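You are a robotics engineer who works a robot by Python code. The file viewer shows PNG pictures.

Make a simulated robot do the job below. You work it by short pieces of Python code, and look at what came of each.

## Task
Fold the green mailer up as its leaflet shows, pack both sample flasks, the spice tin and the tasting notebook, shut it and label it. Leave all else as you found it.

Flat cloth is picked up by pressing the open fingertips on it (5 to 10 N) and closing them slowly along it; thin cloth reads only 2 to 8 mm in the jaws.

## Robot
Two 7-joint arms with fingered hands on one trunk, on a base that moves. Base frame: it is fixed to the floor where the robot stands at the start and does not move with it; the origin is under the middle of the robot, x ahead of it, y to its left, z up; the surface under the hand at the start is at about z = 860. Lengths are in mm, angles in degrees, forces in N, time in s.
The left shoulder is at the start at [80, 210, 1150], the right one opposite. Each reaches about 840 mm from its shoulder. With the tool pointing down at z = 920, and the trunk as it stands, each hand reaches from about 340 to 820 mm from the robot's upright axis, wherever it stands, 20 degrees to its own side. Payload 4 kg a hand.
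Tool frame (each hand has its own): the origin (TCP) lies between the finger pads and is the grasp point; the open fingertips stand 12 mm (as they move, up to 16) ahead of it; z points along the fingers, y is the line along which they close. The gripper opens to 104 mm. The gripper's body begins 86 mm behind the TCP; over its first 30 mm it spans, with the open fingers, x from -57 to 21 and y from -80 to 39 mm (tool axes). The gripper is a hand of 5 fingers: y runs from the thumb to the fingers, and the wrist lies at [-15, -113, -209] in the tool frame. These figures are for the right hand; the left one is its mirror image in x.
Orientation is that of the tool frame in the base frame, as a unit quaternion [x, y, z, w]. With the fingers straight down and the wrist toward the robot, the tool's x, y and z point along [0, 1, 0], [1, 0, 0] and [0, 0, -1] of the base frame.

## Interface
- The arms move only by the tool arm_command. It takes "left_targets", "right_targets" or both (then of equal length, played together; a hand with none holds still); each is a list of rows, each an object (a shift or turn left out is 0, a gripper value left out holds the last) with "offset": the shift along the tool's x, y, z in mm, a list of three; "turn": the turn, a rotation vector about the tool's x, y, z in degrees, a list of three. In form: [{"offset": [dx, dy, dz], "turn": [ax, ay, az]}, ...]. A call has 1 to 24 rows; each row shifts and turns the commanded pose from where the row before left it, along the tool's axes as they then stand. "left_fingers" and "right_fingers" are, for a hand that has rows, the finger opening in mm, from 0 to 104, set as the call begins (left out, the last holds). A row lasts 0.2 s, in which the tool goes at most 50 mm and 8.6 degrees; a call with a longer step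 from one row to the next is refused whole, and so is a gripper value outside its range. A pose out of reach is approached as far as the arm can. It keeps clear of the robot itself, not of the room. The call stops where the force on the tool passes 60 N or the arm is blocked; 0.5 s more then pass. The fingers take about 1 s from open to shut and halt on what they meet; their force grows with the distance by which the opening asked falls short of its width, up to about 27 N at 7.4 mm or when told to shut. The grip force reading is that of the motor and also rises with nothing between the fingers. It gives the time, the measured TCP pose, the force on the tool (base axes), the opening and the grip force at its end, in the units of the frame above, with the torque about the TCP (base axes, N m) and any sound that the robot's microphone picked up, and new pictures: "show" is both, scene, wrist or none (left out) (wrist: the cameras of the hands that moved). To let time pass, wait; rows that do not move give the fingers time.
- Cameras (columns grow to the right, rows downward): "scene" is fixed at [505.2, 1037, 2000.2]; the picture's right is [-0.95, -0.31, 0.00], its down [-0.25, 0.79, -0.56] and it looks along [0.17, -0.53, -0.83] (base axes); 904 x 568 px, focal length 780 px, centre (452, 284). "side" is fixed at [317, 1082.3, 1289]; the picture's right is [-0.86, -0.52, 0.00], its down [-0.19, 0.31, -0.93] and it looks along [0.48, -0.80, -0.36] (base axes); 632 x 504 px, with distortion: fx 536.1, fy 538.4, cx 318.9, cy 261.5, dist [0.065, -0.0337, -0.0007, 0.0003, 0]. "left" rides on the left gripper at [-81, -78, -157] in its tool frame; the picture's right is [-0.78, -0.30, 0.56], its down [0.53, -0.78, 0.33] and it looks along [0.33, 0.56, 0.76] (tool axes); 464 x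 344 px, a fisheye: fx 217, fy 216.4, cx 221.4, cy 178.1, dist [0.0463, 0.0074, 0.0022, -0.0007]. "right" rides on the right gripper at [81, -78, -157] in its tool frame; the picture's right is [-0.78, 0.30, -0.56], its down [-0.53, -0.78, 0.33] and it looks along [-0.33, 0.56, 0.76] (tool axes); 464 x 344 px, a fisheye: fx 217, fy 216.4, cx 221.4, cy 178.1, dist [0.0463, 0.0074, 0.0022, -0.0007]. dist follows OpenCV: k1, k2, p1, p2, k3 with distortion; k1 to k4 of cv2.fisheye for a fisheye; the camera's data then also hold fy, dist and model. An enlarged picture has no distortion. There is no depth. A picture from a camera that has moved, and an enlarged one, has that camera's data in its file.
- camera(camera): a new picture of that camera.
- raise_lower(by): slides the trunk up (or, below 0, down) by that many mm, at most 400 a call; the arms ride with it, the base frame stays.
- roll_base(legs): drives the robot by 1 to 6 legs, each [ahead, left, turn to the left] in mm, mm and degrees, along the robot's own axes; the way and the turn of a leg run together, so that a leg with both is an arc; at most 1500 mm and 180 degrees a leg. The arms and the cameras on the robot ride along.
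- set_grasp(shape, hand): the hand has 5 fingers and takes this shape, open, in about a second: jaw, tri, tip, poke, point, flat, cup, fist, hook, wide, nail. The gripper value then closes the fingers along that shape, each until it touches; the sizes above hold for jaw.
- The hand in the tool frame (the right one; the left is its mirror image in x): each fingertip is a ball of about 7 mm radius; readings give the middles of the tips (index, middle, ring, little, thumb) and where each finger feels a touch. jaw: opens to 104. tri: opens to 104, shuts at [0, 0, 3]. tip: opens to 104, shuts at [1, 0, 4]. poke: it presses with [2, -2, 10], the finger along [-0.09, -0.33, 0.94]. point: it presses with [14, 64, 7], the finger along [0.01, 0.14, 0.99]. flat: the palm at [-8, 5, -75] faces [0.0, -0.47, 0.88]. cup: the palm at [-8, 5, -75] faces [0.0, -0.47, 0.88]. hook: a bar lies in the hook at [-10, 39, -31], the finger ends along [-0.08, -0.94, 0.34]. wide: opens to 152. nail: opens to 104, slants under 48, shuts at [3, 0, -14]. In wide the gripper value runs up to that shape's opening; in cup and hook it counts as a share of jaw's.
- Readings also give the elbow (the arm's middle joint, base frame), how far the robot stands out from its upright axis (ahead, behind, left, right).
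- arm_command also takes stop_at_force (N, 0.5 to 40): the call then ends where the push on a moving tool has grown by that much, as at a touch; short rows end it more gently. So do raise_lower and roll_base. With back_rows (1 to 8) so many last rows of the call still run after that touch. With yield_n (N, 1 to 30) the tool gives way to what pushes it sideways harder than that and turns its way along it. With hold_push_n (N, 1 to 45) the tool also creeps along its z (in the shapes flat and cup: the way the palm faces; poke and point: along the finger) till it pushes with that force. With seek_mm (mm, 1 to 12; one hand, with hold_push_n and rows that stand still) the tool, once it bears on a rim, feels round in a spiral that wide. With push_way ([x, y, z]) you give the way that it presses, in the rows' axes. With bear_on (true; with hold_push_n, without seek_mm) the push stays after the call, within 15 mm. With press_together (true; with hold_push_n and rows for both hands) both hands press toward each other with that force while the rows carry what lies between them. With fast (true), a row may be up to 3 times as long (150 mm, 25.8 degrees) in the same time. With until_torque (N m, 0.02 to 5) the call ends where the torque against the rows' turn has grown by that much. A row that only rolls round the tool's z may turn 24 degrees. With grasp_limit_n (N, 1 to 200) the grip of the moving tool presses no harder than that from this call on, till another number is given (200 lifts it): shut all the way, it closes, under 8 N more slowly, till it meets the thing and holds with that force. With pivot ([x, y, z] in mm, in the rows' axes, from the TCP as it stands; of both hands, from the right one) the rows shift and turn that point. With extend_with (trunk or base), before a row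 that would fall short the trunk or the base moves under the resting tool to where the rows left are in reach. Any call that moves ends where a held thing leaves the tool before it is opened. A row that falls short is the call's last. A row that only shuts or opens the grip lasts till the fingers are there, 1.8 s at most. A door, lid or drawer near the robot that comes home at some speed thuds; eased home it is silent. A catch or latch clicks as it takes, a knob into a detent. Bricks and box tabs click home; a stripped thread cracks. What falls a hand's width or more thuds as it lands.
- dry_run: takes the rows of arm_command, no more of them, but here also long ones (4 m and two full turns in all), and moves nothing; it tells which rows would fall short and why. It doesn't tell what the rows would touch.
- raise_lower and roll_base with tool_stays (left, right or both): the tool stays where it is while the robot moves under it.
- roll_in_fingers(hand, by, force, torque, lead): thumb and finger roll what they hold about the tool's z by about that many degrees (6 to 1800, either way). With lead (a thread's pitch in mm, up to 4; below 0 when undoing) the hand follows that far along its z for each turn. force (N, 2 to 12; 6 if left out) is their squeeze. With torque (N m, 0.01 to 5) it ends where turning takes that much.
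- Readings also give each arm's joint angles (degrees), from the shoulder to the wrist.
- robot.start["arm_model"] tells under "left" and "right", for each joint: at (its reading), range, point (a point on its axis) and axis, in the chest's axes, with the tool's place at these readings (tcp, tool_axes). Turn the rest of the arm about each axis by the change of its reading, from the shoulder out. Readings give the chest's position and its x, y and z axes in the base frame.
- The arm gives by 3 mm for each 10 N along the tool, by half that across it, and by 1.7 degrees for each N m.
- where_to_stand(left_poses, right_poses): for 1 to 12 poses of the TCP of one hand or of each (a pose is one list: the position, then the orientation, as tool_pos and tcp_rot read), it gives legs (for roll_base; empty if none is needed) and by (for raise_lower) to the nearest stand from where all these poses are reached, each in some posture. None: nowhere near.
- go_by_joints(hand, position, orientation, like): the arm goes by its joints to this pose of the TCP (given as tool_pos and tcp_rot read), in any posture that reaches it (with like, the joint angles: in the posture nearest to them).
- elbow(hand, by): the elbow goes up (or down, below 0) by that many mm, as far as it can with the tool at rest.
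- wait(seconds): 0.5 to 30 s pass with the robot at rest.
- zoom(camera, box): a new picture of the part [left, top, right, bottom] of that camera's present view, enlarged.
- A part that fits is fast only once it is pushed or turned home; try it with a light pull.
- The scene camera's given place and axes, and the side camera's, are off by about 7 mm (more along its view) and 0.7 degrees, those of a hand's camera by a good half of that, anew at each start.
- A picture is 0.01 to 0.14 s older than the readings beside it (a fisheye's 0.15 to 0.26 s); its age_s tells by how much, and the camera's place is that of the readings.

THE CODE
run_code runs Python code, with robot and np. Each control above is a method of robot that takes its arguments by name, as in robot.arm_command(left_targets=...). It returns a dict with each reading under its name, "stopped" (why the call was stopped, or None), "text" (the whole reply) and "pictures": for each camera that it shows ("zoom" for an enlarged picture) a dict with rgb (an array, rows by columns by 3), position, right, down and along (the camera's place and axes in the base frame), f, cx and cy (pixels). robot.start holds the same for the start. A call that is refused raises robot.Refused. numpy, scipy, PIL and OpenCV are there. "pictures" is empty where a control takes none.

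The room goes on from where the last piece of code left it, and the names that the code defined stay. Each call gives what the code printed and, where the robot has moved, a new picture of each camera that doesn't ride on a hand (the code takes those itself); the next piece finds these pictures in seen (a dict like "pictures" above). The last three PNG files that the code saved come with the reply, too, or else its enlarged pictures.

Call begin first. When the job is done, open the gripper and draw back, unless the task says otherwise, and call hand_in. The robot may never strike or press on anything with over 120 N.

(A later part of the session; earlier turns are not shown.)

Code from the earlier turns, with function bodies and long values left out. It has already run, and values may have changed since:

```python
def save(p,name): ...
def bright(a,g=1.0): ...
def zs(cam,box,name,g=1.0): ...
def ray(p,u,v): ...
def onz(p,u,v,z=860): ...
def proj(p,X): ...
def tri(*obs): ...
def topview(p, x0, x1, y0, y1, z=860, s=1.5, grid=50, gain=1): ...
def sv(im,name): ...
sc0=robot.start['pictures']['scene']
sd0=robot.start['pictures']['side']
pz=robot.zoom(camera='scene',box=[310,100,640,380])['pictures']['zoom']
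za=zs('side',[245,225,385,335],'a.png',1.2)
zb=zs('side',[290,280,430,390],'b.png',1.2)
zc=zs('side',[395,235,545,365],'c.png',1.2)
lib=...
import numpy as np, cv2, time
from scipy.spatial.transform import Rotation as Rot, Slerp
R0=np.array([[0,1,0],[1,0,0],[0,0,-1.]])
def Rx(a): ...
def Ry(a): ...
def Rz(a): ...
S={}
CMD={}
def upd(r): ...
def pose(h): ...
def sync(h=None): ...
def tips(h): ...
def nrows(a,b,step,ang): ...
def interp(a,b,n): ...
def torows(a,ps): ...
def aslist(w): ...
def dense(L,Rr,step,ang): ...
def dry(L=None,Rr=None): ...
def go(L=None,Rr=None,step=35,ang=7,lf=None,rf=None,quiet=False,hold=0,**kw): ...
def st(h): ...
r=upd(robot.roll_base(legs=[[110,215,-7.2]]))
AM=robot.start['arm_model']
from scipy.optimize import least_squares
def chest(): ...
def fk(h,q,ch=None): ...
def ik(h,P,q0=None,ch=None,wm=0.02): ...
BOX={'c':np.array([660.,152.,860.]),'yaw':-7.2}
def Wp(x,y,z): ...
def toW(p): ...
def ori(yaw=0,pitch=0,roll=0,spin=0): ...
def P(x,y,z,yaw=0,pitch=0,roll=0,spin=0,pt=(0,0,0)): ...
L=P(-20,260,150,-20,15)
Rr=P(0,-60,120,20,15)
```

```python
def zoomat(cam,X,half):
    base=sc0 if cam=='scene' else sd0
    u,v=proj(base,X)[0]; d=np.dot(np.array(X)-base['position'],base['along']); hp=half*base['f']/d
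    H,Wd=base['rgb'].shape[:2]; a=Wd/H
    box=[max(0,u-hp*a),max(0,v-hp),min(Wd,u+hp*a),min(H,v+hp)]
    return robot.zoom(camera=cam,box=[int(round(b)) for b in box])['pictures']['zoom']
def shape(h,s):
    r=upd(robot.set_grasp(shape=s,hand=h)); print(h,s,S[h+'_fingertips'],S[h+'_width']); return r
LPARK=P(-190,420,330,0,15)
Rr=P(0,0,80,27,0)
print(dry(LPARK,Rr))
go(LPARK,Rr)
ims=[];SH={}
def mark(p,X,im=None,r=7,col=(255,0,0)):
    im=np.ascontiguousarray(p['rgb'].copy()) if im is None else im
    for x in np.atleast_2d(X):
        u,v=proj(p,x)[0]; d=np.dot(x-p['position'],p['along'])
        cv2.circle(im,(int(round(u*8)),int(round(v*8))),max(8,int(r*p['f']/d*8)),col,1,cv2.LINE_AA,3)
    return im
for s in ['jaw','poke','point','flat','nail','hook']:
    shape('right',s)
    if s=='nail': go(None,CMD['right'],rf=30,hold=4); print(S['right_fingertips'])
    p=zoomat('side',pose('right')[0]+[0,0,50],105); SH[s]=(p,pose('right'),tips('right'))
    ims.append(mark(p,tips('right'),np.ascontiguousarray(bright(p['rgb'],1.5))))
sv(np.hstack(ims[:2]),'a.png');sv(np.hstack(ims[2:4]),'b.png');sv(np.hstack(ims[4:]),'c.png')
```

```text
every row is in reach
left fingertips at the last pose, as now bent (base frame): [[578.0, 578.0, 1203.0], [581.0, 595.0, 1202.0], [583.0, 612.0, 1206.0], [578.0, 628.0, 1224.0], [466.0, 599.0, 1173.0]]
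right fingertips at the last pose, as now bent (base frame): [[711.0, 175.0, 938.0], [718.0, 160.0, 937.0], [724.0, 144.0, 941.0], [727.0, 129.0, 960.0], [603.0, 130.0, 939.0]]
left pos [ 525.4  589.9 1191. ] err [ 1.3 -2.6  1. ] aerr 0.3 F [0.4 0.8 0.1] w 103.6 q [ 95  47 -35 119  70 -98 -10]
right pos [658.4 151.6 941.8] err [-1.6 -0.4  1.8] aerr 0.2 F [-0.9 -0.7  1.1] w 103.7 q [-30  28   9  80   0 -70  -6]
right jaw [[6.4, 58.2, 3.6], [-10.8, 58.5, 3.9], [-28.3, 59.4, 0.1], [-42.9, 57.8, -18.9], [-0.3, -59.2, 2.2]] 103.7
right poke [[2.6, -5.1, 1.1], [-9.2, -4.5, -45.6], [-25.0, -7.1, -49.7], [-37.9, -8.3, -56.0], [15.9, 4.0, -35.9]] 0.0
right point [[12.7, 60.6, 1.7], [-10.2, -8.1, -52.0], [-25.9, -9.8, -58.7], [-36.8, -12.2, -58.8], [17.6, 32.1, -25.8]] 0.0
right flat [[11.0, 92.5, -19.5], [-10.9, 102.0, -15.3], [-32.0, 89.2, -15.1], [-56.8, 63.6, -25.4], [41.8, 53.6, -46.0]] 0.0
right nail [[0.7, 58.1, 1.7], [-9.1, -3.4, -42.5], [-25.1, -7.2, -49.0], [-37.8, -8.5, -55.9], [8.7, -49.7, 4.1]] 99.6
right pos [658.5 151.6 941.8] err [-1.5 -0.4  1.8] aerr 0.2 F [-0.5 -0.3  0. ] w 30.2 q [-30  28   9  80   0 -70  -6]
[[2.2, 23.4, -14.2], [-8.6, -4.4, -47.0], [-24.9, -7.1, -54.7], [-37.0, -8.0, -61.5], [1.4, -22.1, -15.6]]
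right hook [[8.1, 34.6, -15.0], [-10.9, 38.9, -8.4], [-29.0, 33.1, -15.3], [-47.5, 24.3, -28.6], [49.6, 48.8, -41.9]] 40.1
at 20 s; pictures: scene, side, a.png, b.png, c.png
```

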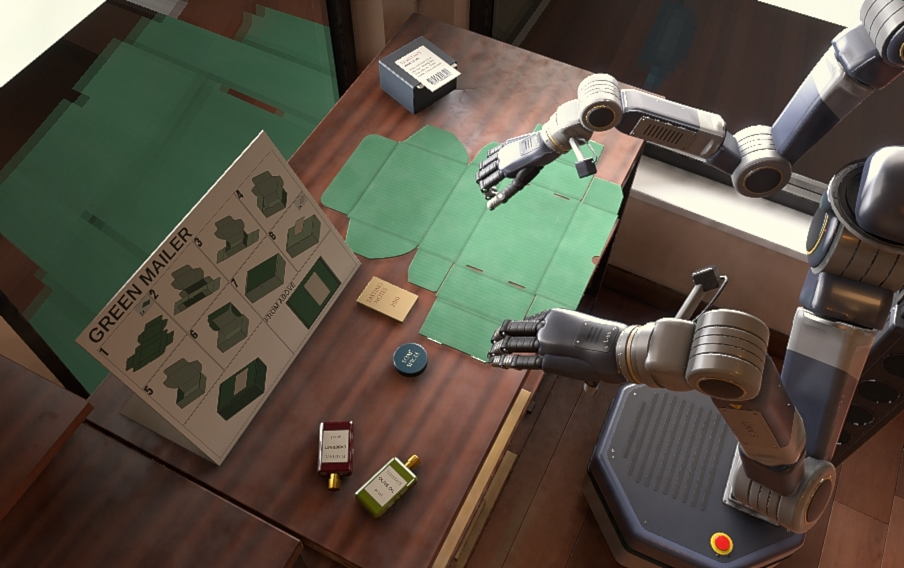

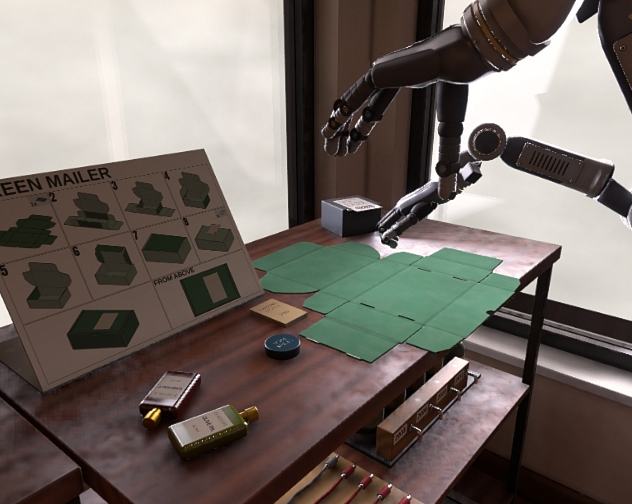

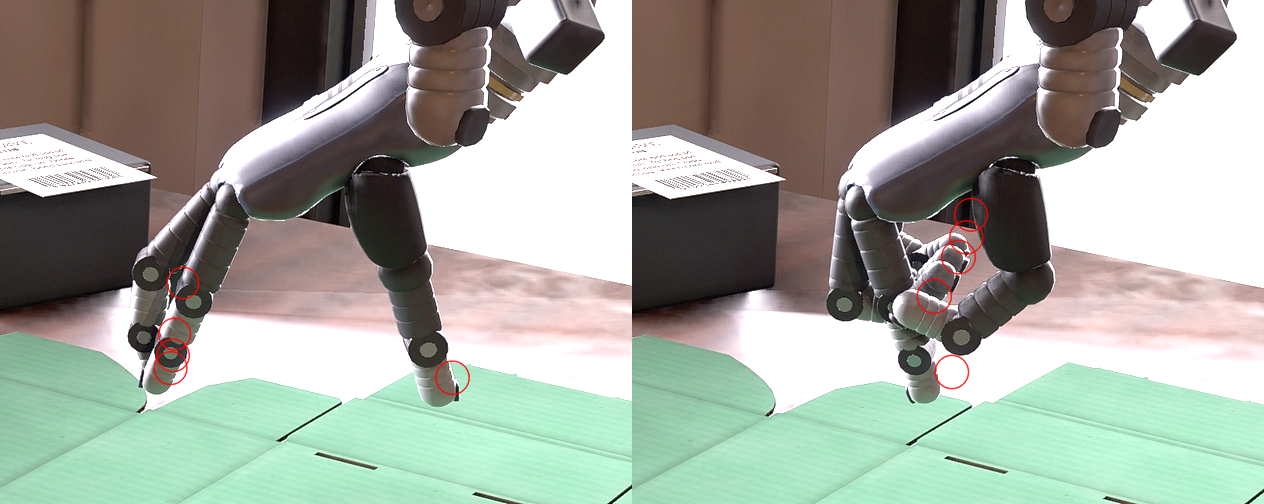

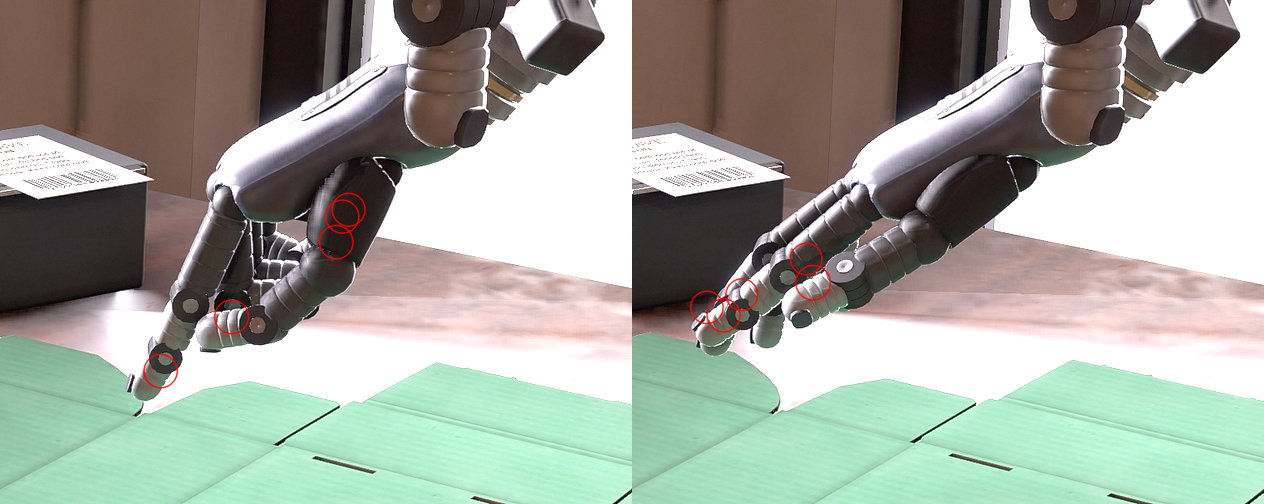

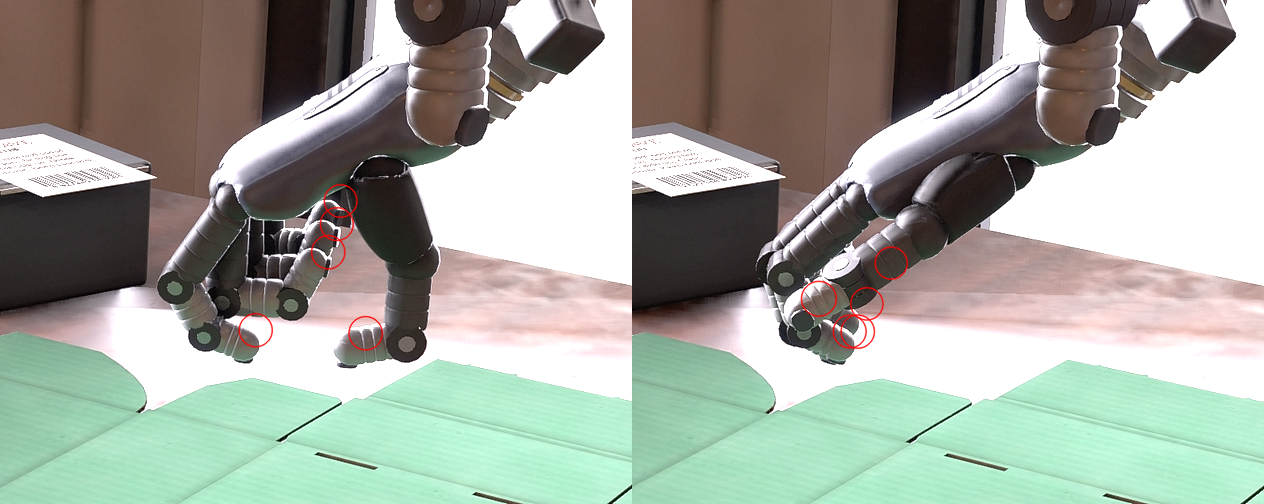

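```python
shape('right','point')
TP=np.array(S['right_fingertips'][0])
CAL=[]
tiles=[]
for (x,y,z) in [(0,0,25),(-60,-220,25),(200,-80,25),(90,200,25),(-80,150,25),(60,0,200)]:
    go(None,P(x,y,max(z,60),27,15,pt=TP),quiet=True)
    go(None,P(x,y,z,27,15,pt=TP),hold=2)
    X=tips('right')[0]
    a=zoomat('scene',X,32); b=zoomat('side',X,32)
    w=robot.camera(camera='right')['pictures']['right']
    CAL.append((X,a,b,w,pose('right')))
    go(None,P(x,y,max(z,60),27,15,pt=TP),quiet=True)
def crop(p,X,half=150):
    u,v=proj(p,X)[0]; u=int(round(u));v=int(round(v))
    im=np.ascontiguousarray(bright(p['rgb'],1.2)); 
    im=mark(p,X,im)
    im=cv2.copyMakeBorder(im,300,300,300,300,0)
    return im[v+300-half:v+300+half,u+300-half:u+300+half],(u-half,v-half)
T1=[crop(c[1],c[0]) for c in CAL];T2=[crop(c[2],c[0]) for c in CAL]
sv(np.vstack([np.hstack([t[0] for t in T1[:3]]),np.hstack([t[0] for t in T1[3:]])]),'a.png')
sv(np.vstack([np.hstack([t[0] for t in T2[:3]]),np.hstack([t[0] for t in T2[3:]])]),'b.png')
```

```text
right point [[14.2, 66.0, -1.7], [-10.0, -6.8, -54.7], [-24.6, -10.4, -56.5], [-37.2, -10.8, -61.2], [18.6, 32.7, -27.6]] 0.1
right pos [604.1 115.1 867.2] err [-1.1 -2.1  0.9] aerr 0.2 F [ 0.1 -0.5  0.3] w 0.1 q [-29   2  10  89   9 -39 -12]
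right pos [516.4 -95.5 867.1] err [-1.7 -1.9  0.8] aerr 0.3 F [-0.9 -0.6 -0.2] w 0.1 q [ -8  -8  34  96  50 -60 -65]
right pos [792.1  13.  868.2] err [-1.5  0.2  1.9] aerr 0.2 F [ 0.2 -1.   0.9] w 0.1 q [-13  40  27  42  23 -40 -54]
right pos [719.8 300.6 868.2] err [ 0.2 -3.7  1.9] aerr 0.3 F [-0.9  0.4  0.1] w 0.1 q [-50  39  28  44 -25 -28  10]
right pos [541.3 273.3 866.9] err [-3.4 -2.7  0.6] aerr 0.2 F [0.9 0.1 0.4] w 0.1 q [-75   6  25  85 -29 -44  34]
right pos [ 664.1  105.9 1041.6] err [-0.7 -3.8  0.3] aerr 0.2 F [0.3 0.1 0.7] w 0.1 q [-44  28  37  99   2 -73 -24]
at 44 s; pictures: scene, side, a.png, b.png
```

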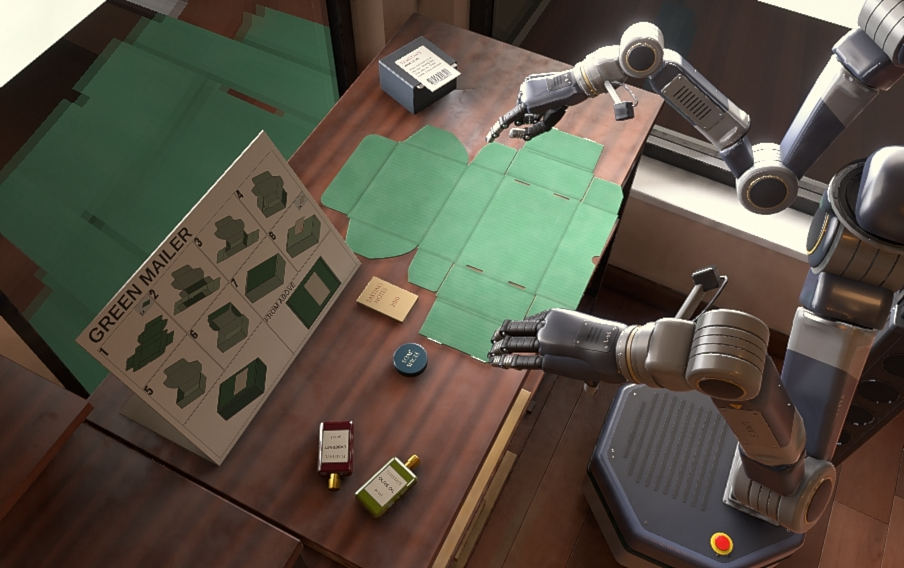

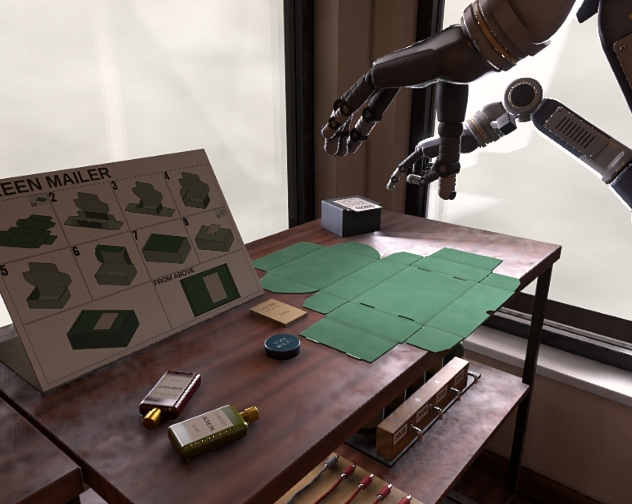

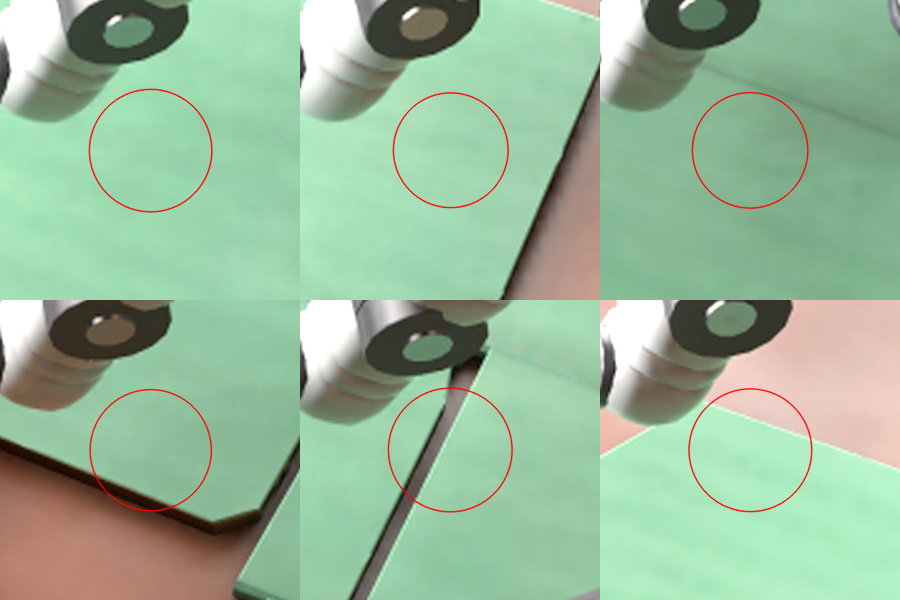

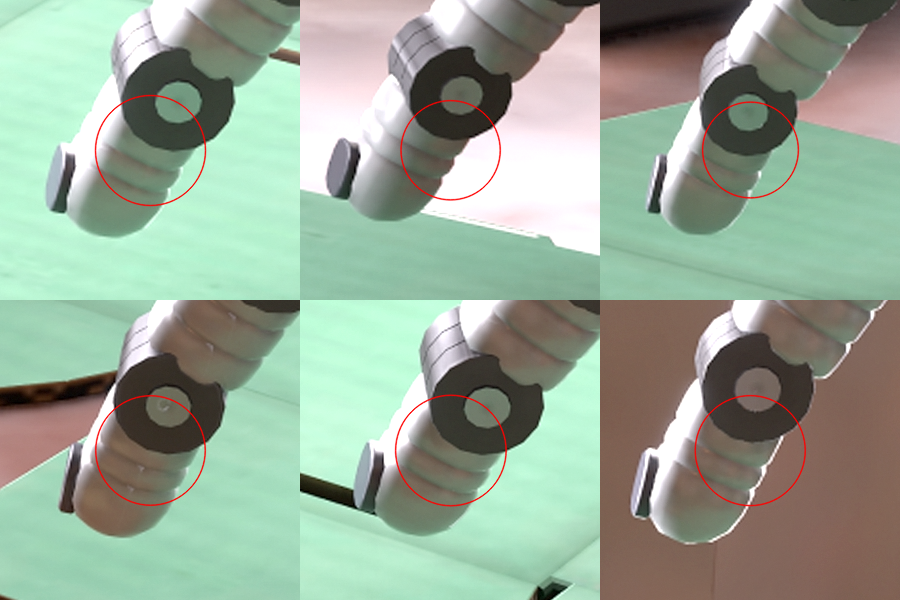

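```python
pk1=[(52,71),(34,73),(42,62),(46,58),(52,73),(60,73)]
pk2=[(113,191),(91,179),(101,194),(122,190),(120,188),(95,198)]
OBS={'scene':[(c[1],np.add(t[1],k),c[0]) for c,t,k in zip(CAL,T1,pk1)],'side':[(c[2],np.add(t[1],k),c[0]) for c,t,k in zip(CAL,T2,pk2)]}
def corr(p,x):
    q=dict(p); M=np.array([p['right'],p['down'],p['along']],float).T
    M2=M@Rot.from_rotvec(np.radians(x[3:6])).as_matrix()
    q['right'],q['down'],q['along']=M2.T; q['position']=np.array(p['position'])+M@x[:3]; return q
CC={}
for cam in OBS:
    def f(x):
        r=[]
        for p,uv,X in OBS[cam]:
            q=corr(p,x); d=np.dot(X-q['position'],q['along'])
            r+=list((proj(q,X)[0]-uv)*d/p['f']/0.5)
        return np.r_[r,x[:2]/5,x[2]/10,x[3:]/0.5]
    s=least_squares(f,np.zeros(6)); CC[cam]=s.x; print(cam,np.round(s.x,2),np.round(s.fun[:12]*.5,1))
print([ (np.round(c[1]['along'],3)) for c in CAL[:2]], sc0['along'])
CC['left']=np.zeros(6);CC['right']=np.zeros(6)
def cam(name): return corr(robot.camera(camera=name)['pictures'][name],CC[name])
SC=corr(sc0,CC['scene']);SD=corr(sd0,CC['side'])
def zoomat(c,X,half):
    base=SC if c=='scene' else SD if c=='side' else cam(c)
    u,v=proj(base,X)[0]; d=np.linalg.norm(np.array(X)-base['position']); hp=half*base['f']/d
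    H,Wd=base['rgb'].shape[:2]; a=Wd/H
    box=[max(0,u-hp*a),max(0,v-hp),min(Wd,u+hp*a),min(H,v+hp)]
    return corr(robot.zoom(camera=c,box=[int(round(b)) for b in box])['pictures']['zoom'],CC[c])
# corners seen in both (earlier zooms): scene pz, side zb
PZ=corr(pz,CC['scene']);ZB=corr(zb,CC['side']);ZC=corr(zc,CC['side']);ZA=corr(za,CC['side'])
print(tri((PZ,339,473),(ZB,40,249)))
print(tri((PZ,495,537),(ZB,364,375)))
print(tri((PZ,581,48),(ZC,219,48)))
print(tri((PZ,713,91),(ZC,445,97)))
print(tri((PZ,358,51),(ZA,484,79)))
```

```text
scene [-5.   2.4 -0.8 -0.3  0.7 -0.1] [-1.1 -0.4  0.8  0.1  0.2  0.1  0.6  1.  -0.5 -0.5 -0.  -0.2]
side [-3.7 -2.8 -3.1  0.2  0.5  0.4] [-0.9 -0.3  0.2  0.2  0.3 -0.  -0.2  0.8  0.  -0.5  0.5 -0.1]
[array([ 0.2, -0.5, -0.8]), array([ 0.2, -0.5, -0.8])] [ 0.2 -0.5 -0.8]
(array([749.5, 422.2, 863.2]), [0.1, 0.1])
(array([610.4, 438.8, 861.4]), [0.2, 0.2])
(array([ 679.2, -120.1,  862.5]), [0.5, 0.5])
(array([ 540.2, -105.5,  860.9]), [0.4, 0.4])
(array([889.5, -44.6, 864.1]), [0.1, 0.1])
at 44 s; pictures: none, as the robot has not moved
```

```python
RPARK=P(-120,-330,230,10,15)
go(None,RPARK)
def planeview(p,o,eu,ev,u0,u1,v0,v1,s=2,grid=20,gain=1,lab=2):
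    # image right = +eu, image up = +ev (W-frame origin o)
    Wd=int((u1-u0)*s);H=int((v1-v0)*s)
    U,V=np.meshgrid(u0+(np.arange(Wd)+.5)/s,v1-(np.arange(H)+.5)/s)
    Q=np.array(o,float)+U.ravel()[:,None]*np.array(eu,float)+V.ravel()[:,None]*np.array(ev,float)
    Q=Q@Rz(BOX['yaw']).T+BOX['c']
    uv=proj(p,Q).astype(np.float32).reshape(H,Wd,2)
    im=cv2.remap(p['rgb'],uv[...,0].copy(),uv[...,1].copy(),cv2.INTER_CUBIC)
    if gain!=1: im=bright(im,gain)
    im=np.ascontiguousarray(im)
    if grid:
        ov=im.copy(); sg=-1 if sum(eu)<0 else 1
        for v in range(int(np.ceil(v0/grid))*grid,int(v1)+1,grid):
            r=int(round((v1-v)*s-.5)); cv2.line(ov,(0,r),(Wd,r),(255,255,0) if v else (255,0,0),1)
        for u in range(int(np.ceil(u0/grid))*grid,int(u1)+1,grid):
            c=int(round((u-u0)*s-.5)); cv2.line(ov,(c,0),(c,H),(255,255,0) if u else (255,0,0),1)
        im=cv2.addWeighted(im,.75,ov,.25,0)
        for v in range(int(np.ceil(v0/grid))*grid,int(v1)+1,grid):
            if (v//grid)%lab==0: cv2.putText(im,str(v),(2,int((v1-v)*s)-2),0,0.4,(255,255,255),1)
        for u in range(int(np.ceil(u0/grid))*grid,int(u1)+1,grid):
            if (u//grid)%lab==0: cv2.putText(im,str(sg*u),(int((u-u0)*s)+2,12),0,0.4,(255,255,255),1)
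    return im
def top(p,x0,x1,y0,y1,z=3,s=2,**k): return planeview(p,(0,0,z),(0,-1,0),(1,0,0),-y1,-y0,x0,x1,s,**k)
BOX['c']=np.array([641.,159.,859.5]); BOX['yaw']=-6.2
p=zoomat('scene',Wp(80,0,0),270)
sv(top(p,-180,390,-300,300,3,1.9),'a.png')
```

```text
right pos [ 500.2 -162.5 1091.7] err [ 0.6 -2.1  1.7] aerr 0.4 F [-1.4  0.  -0.3] w 0.1 q [ -10   24   56  125   24 -107  -46]
at 46 s; pictures: scene, side, a.png
```

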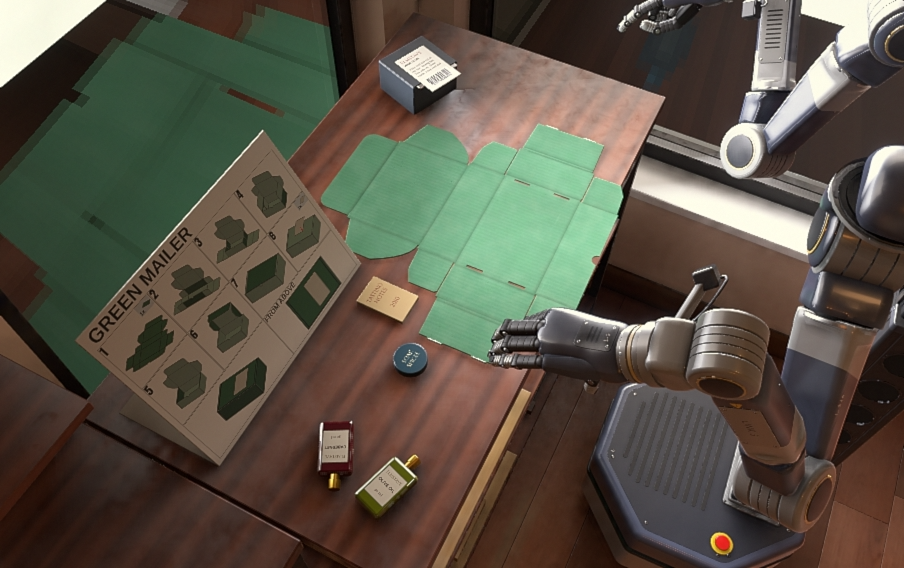

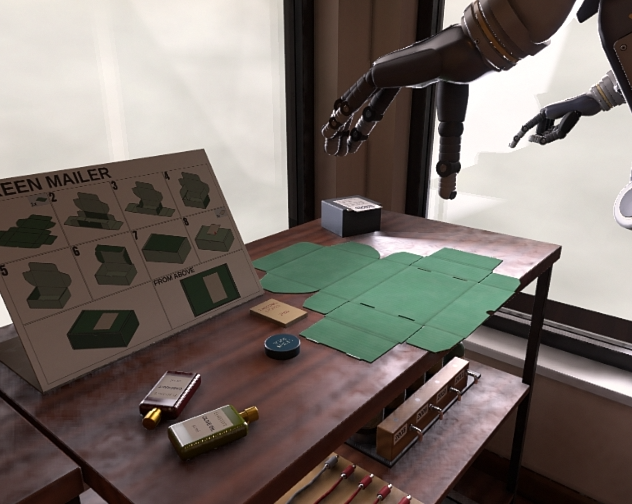

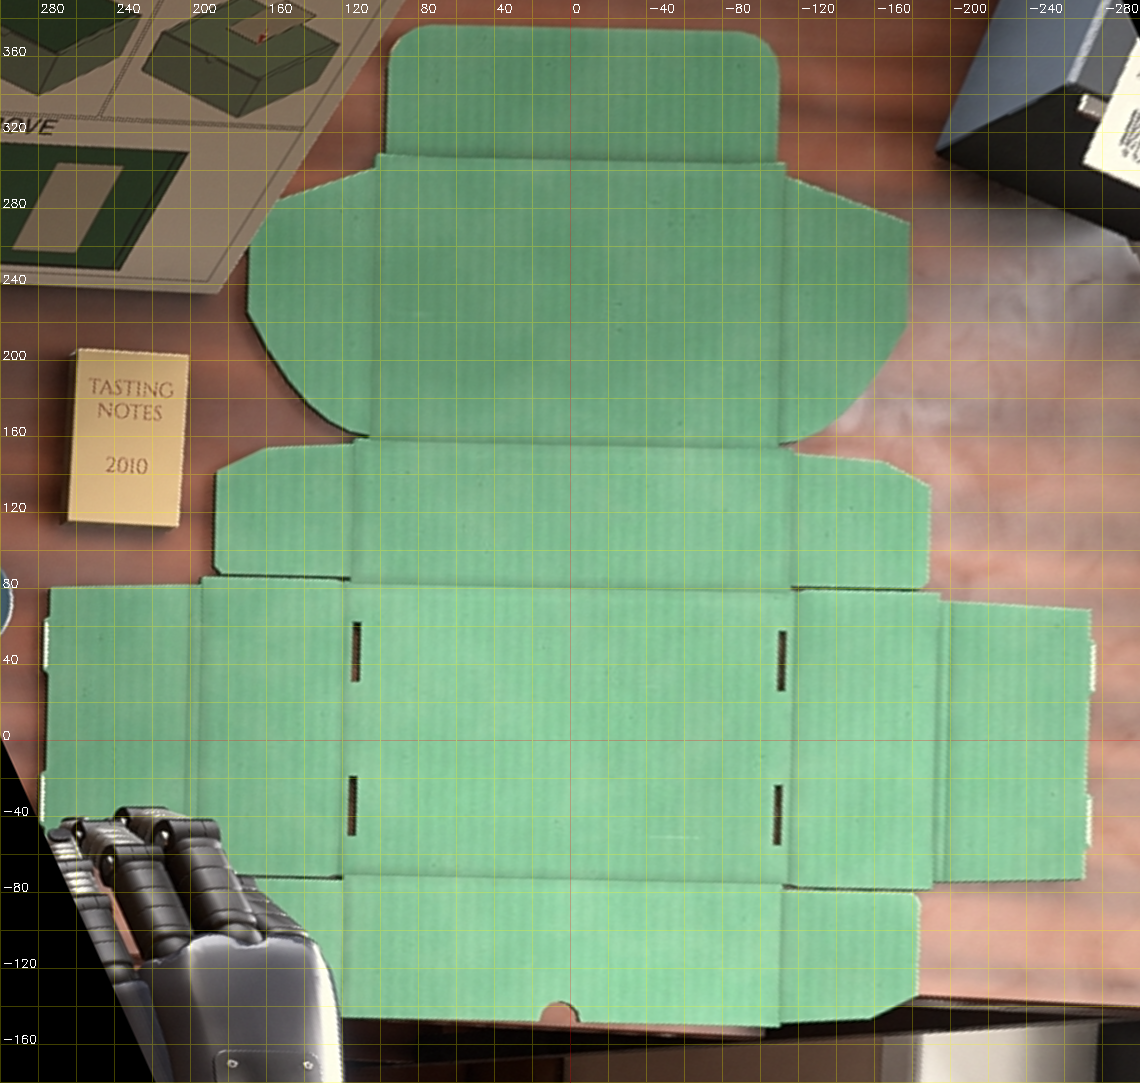

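```python
BOX['c']=Wp(3.95,1.6,0); BOX['yaw']=-7.4
TAB={'c':BOX['c'].copy(),'yaw':-7.4}
print(BOX)
p=zoomat('scene',Wp(0,-130,0),140)
sv(top(p,-170,170,-290,20,3,3.2,grid=10),'a.png')
p=zoomat('scene',Wp(260,-60,0),130)
sv(top(p,130,390,-200,120,3,3.2,grid=10),'b.png')
p=zoomat('scene',Wp(0,500,0),300)
sv(top(p,-170,300,150,700,15,2,grid=20),'c.png')
```

```text
{'c': array([645.1, 160.2, 859.5]), 'yaw': -7.4}
at 46 s; pictures: a.png, b.png, c.png
```

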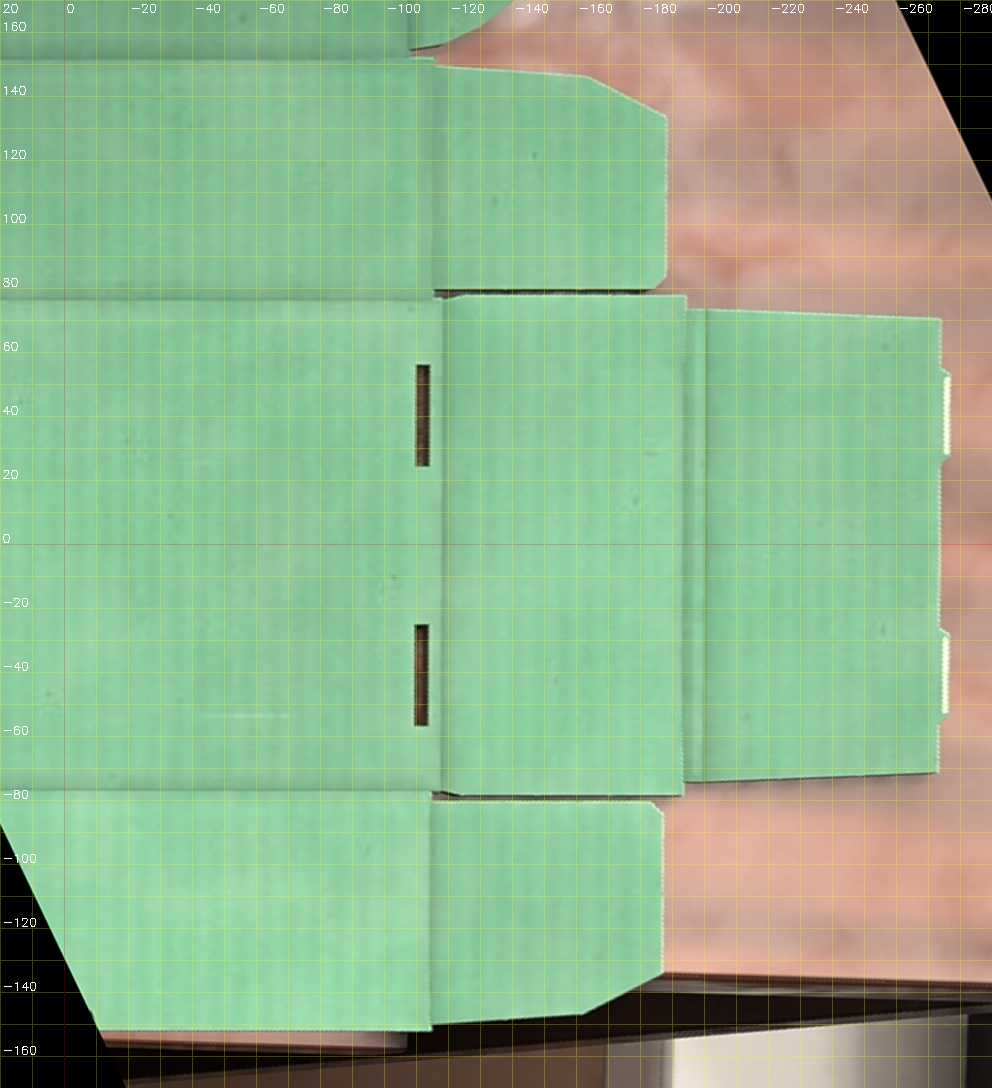

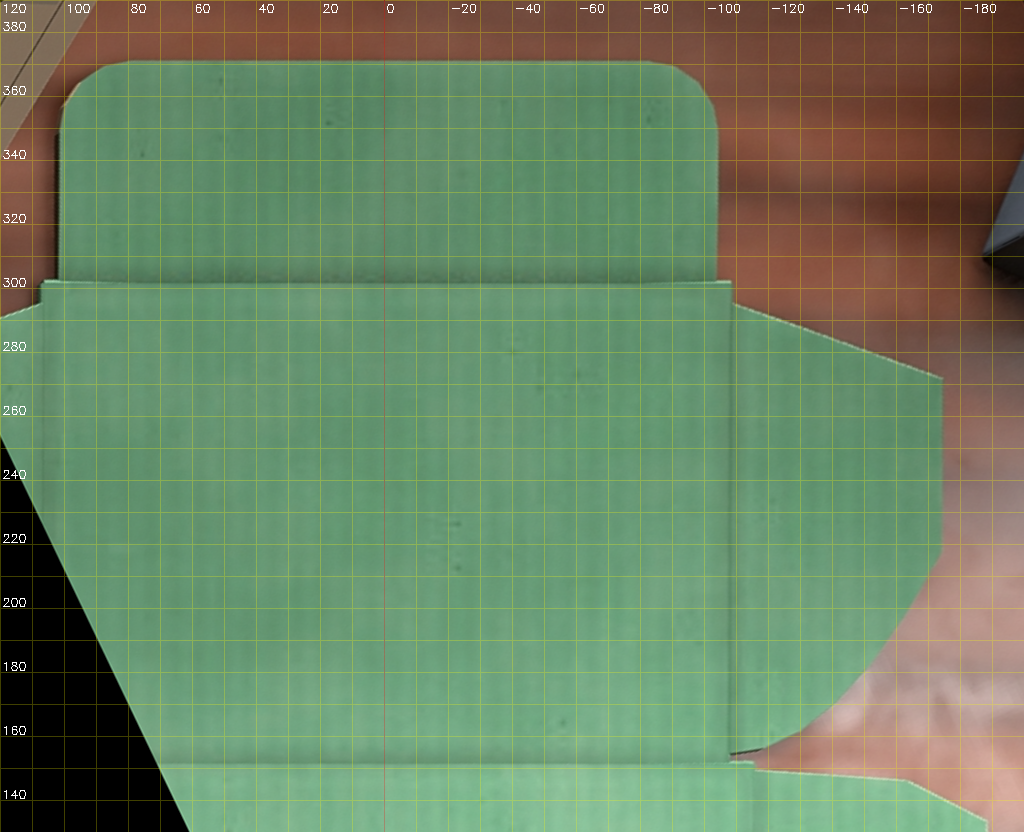

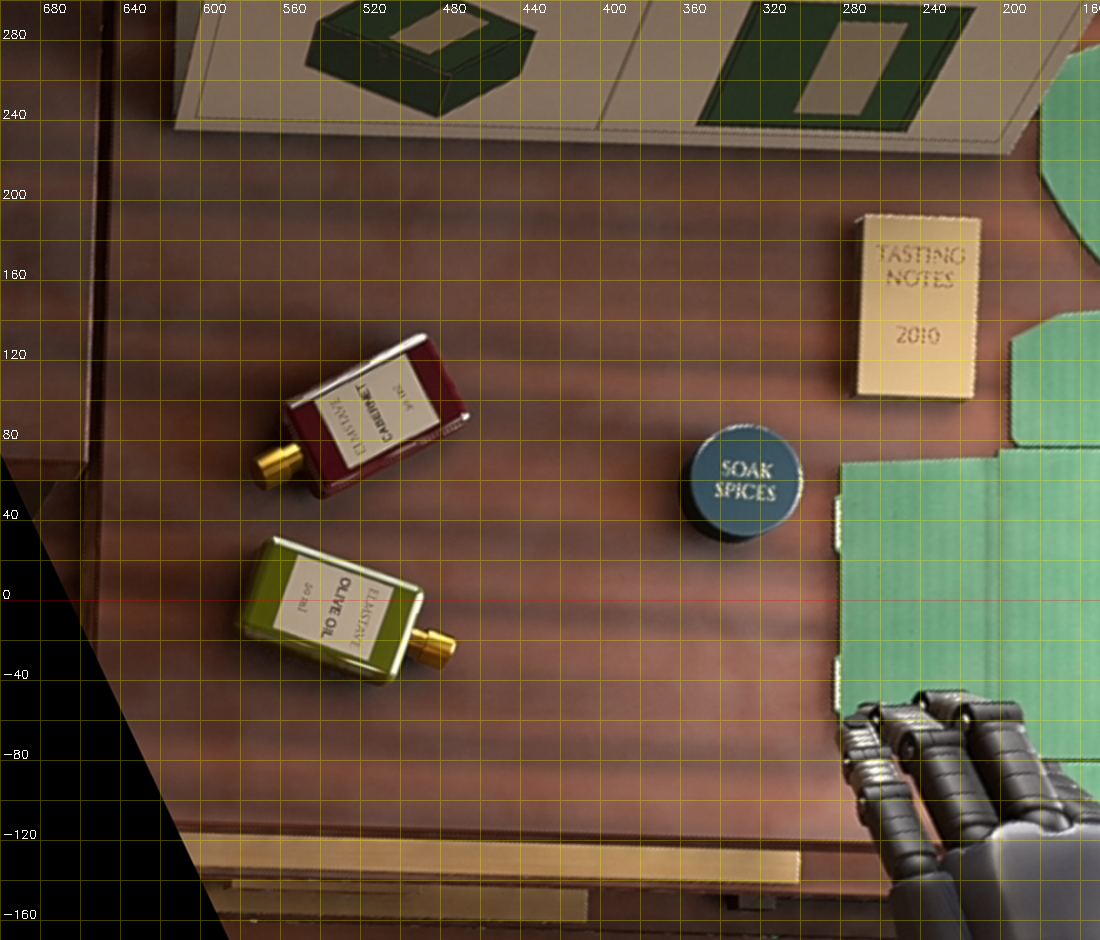

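```python
# box model for overlays
def boxmodel(a):
    g=lambda k:a.get(k,0)
    def T(R=np.eye(3),t=(0,0,0)):
        M=np.eye(4);M[:3,:3]=R;M[:3,3]=t;return M
    def hinge(pt,ax,ang): return T(t=pt)@T(Rot.from_rotvec(np.radians(ang)*np.array(ax,float)).as_matrix())@T(t=-np.array(pt,float))
    out={};Ms={}
    def add(n,M,poly): Ms[n]=M; out[n]=(np.c_[np.array(poly,float),np.full(len(poly),1.5),np.ones(len(poly))]@M.T)[:,:3]
    h=1.5
    add('base',T(),[(-76.5,-118),(76.5,-118),(76.5,118),(-76.5,118)])
    F=hinge((-76.5,0,h),(0,1,0),g('F')); add('F',F,[(-76.5,-115),(-152,-115),(-152,115),(-76.5,115)])
    B=hinge((76.5,0,h),(0,-1,0),g('B')); add('B',B,[(76.5,-115),(152,-115),(152,115),(76.5,115)])
    Ld=B@hinge((152,0,h),(0,-1,0),g('Lid')); add('Lid',Ld,[(152,-108),(302,-108),(302,108),(152,108)])
    Tk=Ld@hinge((302,0,h),(0,-1,0),g('T')); add('T',Tk,[(302,-103),(355,-103),(371,-88),(371,88),(355,103),(302,103)])
    for s,n in((1,'l'),(-1,'r')):
        for sx,M,k in((-1,F,'F'),(1,B,'B')):
            add(k+n,M@hinge((0,115*s,h),(s,0,0),g(k+n)),[(sx*x,s*y) for x,y in[(80,115),(80,184),(84,187.5),(134,187.5),(146.5,163),(149.5,115)]])
        add('D'+n,Ld@hinge((0,108*s,h),(s,0,0),g('D'+n)),[(x,s*y) for x,y in[(154.5,108),(156,118),(162,130),(180,150),(218,174),(272,174),(295,108)]])
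        O=hinge((0,118*s,h),(s,0,0),g('O'+n)); add('O'+n,O,[(-78,118*s),(78,118*s),(78,194*s),(-78,194*s)])
        I=O@hinge((0,194*s,h),(s,0,0),g('I'+n)/2)@hinge((0,200.5*s,h),(s,0,0),g('I'+n)/2); add('I'+n,I,[(-73.5,200.5*s),(73.5,200.5*s),(71,273.5*s),(-71,273.5*s)])
    return out,Ms
ANG={}
def overlay(p,a=None,gain=1.2,hands=True,only=None):
    im=np.ascontiguousarray(bright(p['rgb'],gain))
    for n,poly in boxmodel(ANG if a is None else a)[0].items():
        if only and n not in only: continue
        Q=poly@Rz(BOX['yaw']).T+BOX['c']
        Q=np.vstack([np.linspace(Q[i],Q[(i+1)%len(Q)],6) for i in range(len(Q))])
        cv2.polylines(im,[np.round(proj(p,Q)*8).astype(np.int32)],True,(255,40,40),1,cv2.LINE_AA,3)
    return im
def look(c=(0,0,40),half=170,ov=False,wrist=None,gain=1.2):
    global LA,LB,LW
    LA=zoomat('scene',Wp(*c),half); LB=zoomat('side',Wp(*c),half)
    f=lambda p:overlay(p,gain=gain) if ov else bright(p['rgb'],gain)
    sv(f(LA),'a.png'); sv(f(LB),'b.png')
    if wrist:
        LW=[zoomat(h,Wp(*c),half) if wrist=='zoom' else cam(h) for h in (['left','right'] if wrist in(True,'zoom') else [wrist])]
        sv(np.hstack([cv2.resize(f(p),None,fx=1.5,fy=1.5,interpolation=cv2.INTER_CUBIC) for p in LW]),'c.png')
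def st(h):
    p,R=pose(h); c=CMD[h]
    print(h,'W',toW(p),'err',(p-c[0])@Rz(BOX['yaw']),'aerr %.1f'%np.degrees(Rot.from_matrix(c[1].T@R).magnitude()),'F',np.array(S[h+'_wrist_force'])@Rz(BOX['yaw']),'w',S[h+'_width'],'q',np.round(S[h+'_joint angles']).astype(int))
def tw(h): return toW(tips(h))
shape('right','flat')
FT=np.array(S['right_fingertips'][1])
L1=P(20,20,60,-65,0); R1=P(-185,-50,30,0,0,pt=FT)
print(dry([P(-60,200,160,-40,0),L1],[P(-185,-150,120,0,0,pt=FT),R1]))
go([P(-60,200,160,-40,0),L1],[P(-185,-150,120,0,0,pt=FT),R1])
go(P(20,20,22,-65,0))
r=go(P(20,20,5,-65,0),step=3,stop_at_force=6)
print(r['text']); print(tw('left'))
```

```text
right flat [[12.1, 94.2, -21.0], [-10.4, 97.6, -11.6], [-32.2, 92.1, -17.8], [-53.8, 67.1, -27.4], [42.6, 56.8, -47.8]] 0.1
right hand would fall short: row 1, 2 (row 1: the arm would meet the robot's body; short by 118.0 mm and 7.0 degrees; another posture of the arm reaches the last pose; with extend_with the robot looks for a place from which the rows are in reach)
left fingertips at the last pose, as now bent (base frame): [[678.0, 119.0, 917.0], [695.0, 123.0, 916.0], [711.0, 128.0, 920.0], [724.0, 135.0, 939.0], [648.0, 233.0, 918.0]]
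right fingertips at the last pose, as now bent (base frame): [[453.0, 154.0, 901.0], [454.0, 131.0, 892.0], [446.0, 111.0, 898.0], [418.0, 92.0, 907.0], [420.0, 189.0, 928.0]]
left W [-100.   268.1  218. ] err [-120.   248.1  158. ] aerr 38.6 F [0.6 1.  1. ] w 103.6 q [ 78  38 -57 116  57 -90 -20]
right W [-206.  -227.6  163.3] err [  76.6 -188.   144.9] aerr 7.8 F [ 0.2 -0.3 -0.3] w 0.1 q [-31 -31  30 144  11 -73   8]
left W [-98.6 269.3 178.6] err [-118.6  249.3  156.6] aerr 38.7 F [0.3 0.6 0.2] w 103.6 q [ 82  30 -61 113  52 -87 -26]
left W [-95.3 268.6 163.2] err [-115.3  248.6  158.2] aerr 38.6 F [ 0.7 -0.3  0.6] w 103.6 q [ 82  28 -63 112  50 -85 -29]
time_s: 52.0
left_tool_pos: [585.2, 438.8, 1022.7]
left_tcp_rot: [0.883, 0.468, 0.03, 0.034]
left_wrist_force: [0.7, -0.4, 0.6]
left_torque: [0.0, 0.0, 0.01]
left_width: 103.6
left_grasp_force: 0.0
left_shape: jaw
left_fingertips: [[-6.4, 59.1, 2.2], [10.9, 59.5, 3.5], [28.4, 60.2, 0.9], [42.5, 56.8, -19.5], [0.1, -58.9, 2.2]]
left_joint angles: [82.4, 27.7, -62.7, 111.7, 50.1, -84.8, -29.1]
left_elbow: [235.0, 529.3, 1049.7]
right_tool_pos: [411.5, -39.1, 1022.9]
right_tcp_rot: [0.724, 0.687, 0.041, 0.038]
right_wrist_force: [-0.4, -0.6, -0.1]
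right_torque: [0.03, 0.01, -0.01]
right_width: 0.1
right_grasp_force: 0.0
right_shape: flat
right_fingertips: [[11.4, 93.0, -20.8], [-10.8, 106.3, -18.6], [-33.2, 97.7, -23.4], [-54.8, 75.2, -36.9], [39.2, 56.3, -46.9]]
right_joint angles: [-31.1, -31.3, 30.2, 144.3, 11.0, -72.6, 8.2]
right_elbow: [15.0, -74.6, 1070.8]
left joints allow a turn about the tool's z of: [180.0, -100.0]
trunk travel left (down, up): [-693.0, 147.0]
robot x, y, heading: [118.3, 203.8, -6.9]
stands out: [517.0, 270.0, 411.0, 348.0]
chest position: [118.4, 201.5, 1318.5]
chest axes: [[0.9932, -0.1168, -0.0011], [0.1168, 0.9932, -0.0003], [0.0011, 0.0002, 1.0]]
[[ -45.4  236.3  166.1]
 [ -37.2  251.5  165.2]
 [ -28.9  266.9  168.2]
 [ -27.4  281.5  188.5]
 [-147.4  295.1  155.8]]
at 52 s; pictures: scene, side
```

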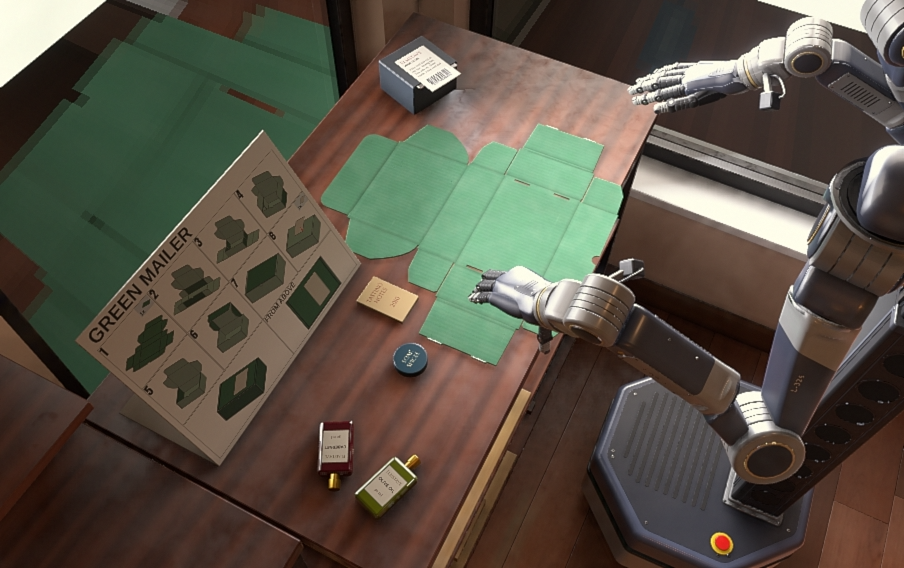

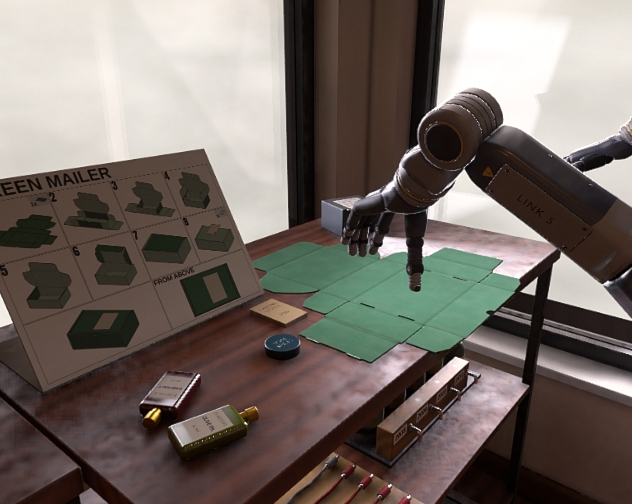

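```python
class Halt(Exception): pass
def go(L=None,Rr=None,step=35,ang=7,lf=None,rf=None,quiet=False,hold=0,check=True,tol=12,**kw):
    out=dense(L,Rr,step,ang)
    if check:
        n=len(next(iter(out.values()))); idx=sorted(set(np.linspace(0,n-1,min(n,20)).round().astype(int)))
        t=robot.dry_run(**{h+'_targets':torows(CMD[h],[out[h][i] for i in idx]) for h in out})['text']
        if 'every row is in reach' not in t: raise Halt(t)
    for h in out: out[h]+= [out[h][-1]]*hold
    n=len(next(iter(out.values())))
    nch=int(np.ceil(n/24)); sz=int(np.ceil(n/nch))
    for i in range(0,n,sz):
        a=dict(kw)
        for h in out: a[h+'_targets']=torows(CMD[h],out[h][i:i+sz])
        if i==0:
            if lf is not None: a['left_fingers']=lf
            if rf is not None: a['right_fingers']=rf
        r=upd(robot.arm_command(**a))
        if r['stopped']:
            print('STOPPED:',r['stopped'])
            for h in out: sync(h)
            if 'stop_at_force' not in kw and 'until_torque' not in kw and 'hold_push_n' not in kw:
                for h in out: st(h)
                raise Halt(r['text'])
            break
        for h in out:
            CMD[h]=out[h][i:i+sz][-1]
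            if 'hold_push_n' in kw or 'yield_n' in kw: sync(h)
        for h in out:
            if np.linalg.norm(pose(h)[0]-CMD[h][0])>tol:
                for k in out: st(k); sync(k)
                raise Halt(r['text'])
    if not quiet:
        for h in out: st(h)
    return r
def shape(h,s,w=None):
    r=upd(robot.set_grasp(shape=s,hand=h))
    if w is not None: go(**{('L' if h=='left' else 'Rr'):CMD[h],h[0]+'f':w},hold=4,quiet=True,check=False)
    upd(robot.wait(seconds=0.7)); print(h,s,S[h+'_fingertips'],S[h+'_width']); return r
def base(a,l,t=0):
    r=upd(robot.roll_base(legs=[[a,l,t]])); sync(); print(r['stopped'],S['robot x, y, heading'],toW([*S['robot x, y, heading'][:2],860])); return r
def fw(t=0.6):
    r=upd(robot.wait(seconds=t))
    for h in('left','right'): print(h,'F',np.array(S[h+'_wrist_force'])@Rz(BOX['yaw']),'T',np.round(np.array(S[h+'_torque'])@Rz(BOX['yaw']),2).tolist(),[ (k,v) for k,v in r.items() if k.startswith(h) and 'touch' in k])
    return r
sync()
base(-110,20,0)
FT=np.array(S['right_fingertips'][1]);print(FT)
L1=P(20,20,60,-65,0); R1=P(-185,-50,30,10,0,pt=FT)
print(dry([P(-60,200,160,-40,0),L1],[P(-185,-150,120,10,0,pt=FT),R1]))
```

```text
None [4.4, 234.0, -6.9] [-644.9   -9.3    0.5]
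[-10.8 106.3 -18.6]
every row is in reach
left fingertips at the last pose, as now bent (base frame): [[681.0, 120.0, 917.0], [697.0, 125.0, 916.0], [714.0, 129.0, 920.0], [727.0, 136.0, 939.0], [651.0, 234.0, 918.0]]
right fingertips at the last pose, as now bent (base frame): [[441.0, 155.0, 891.0], [456.0, 134.0, 891.0], [449.0, 112.0, 896.0], [427.0, 89.0, 909.0], [405.0, 183.0, 919.0]]
at 54 s; pictures: scene, side
```

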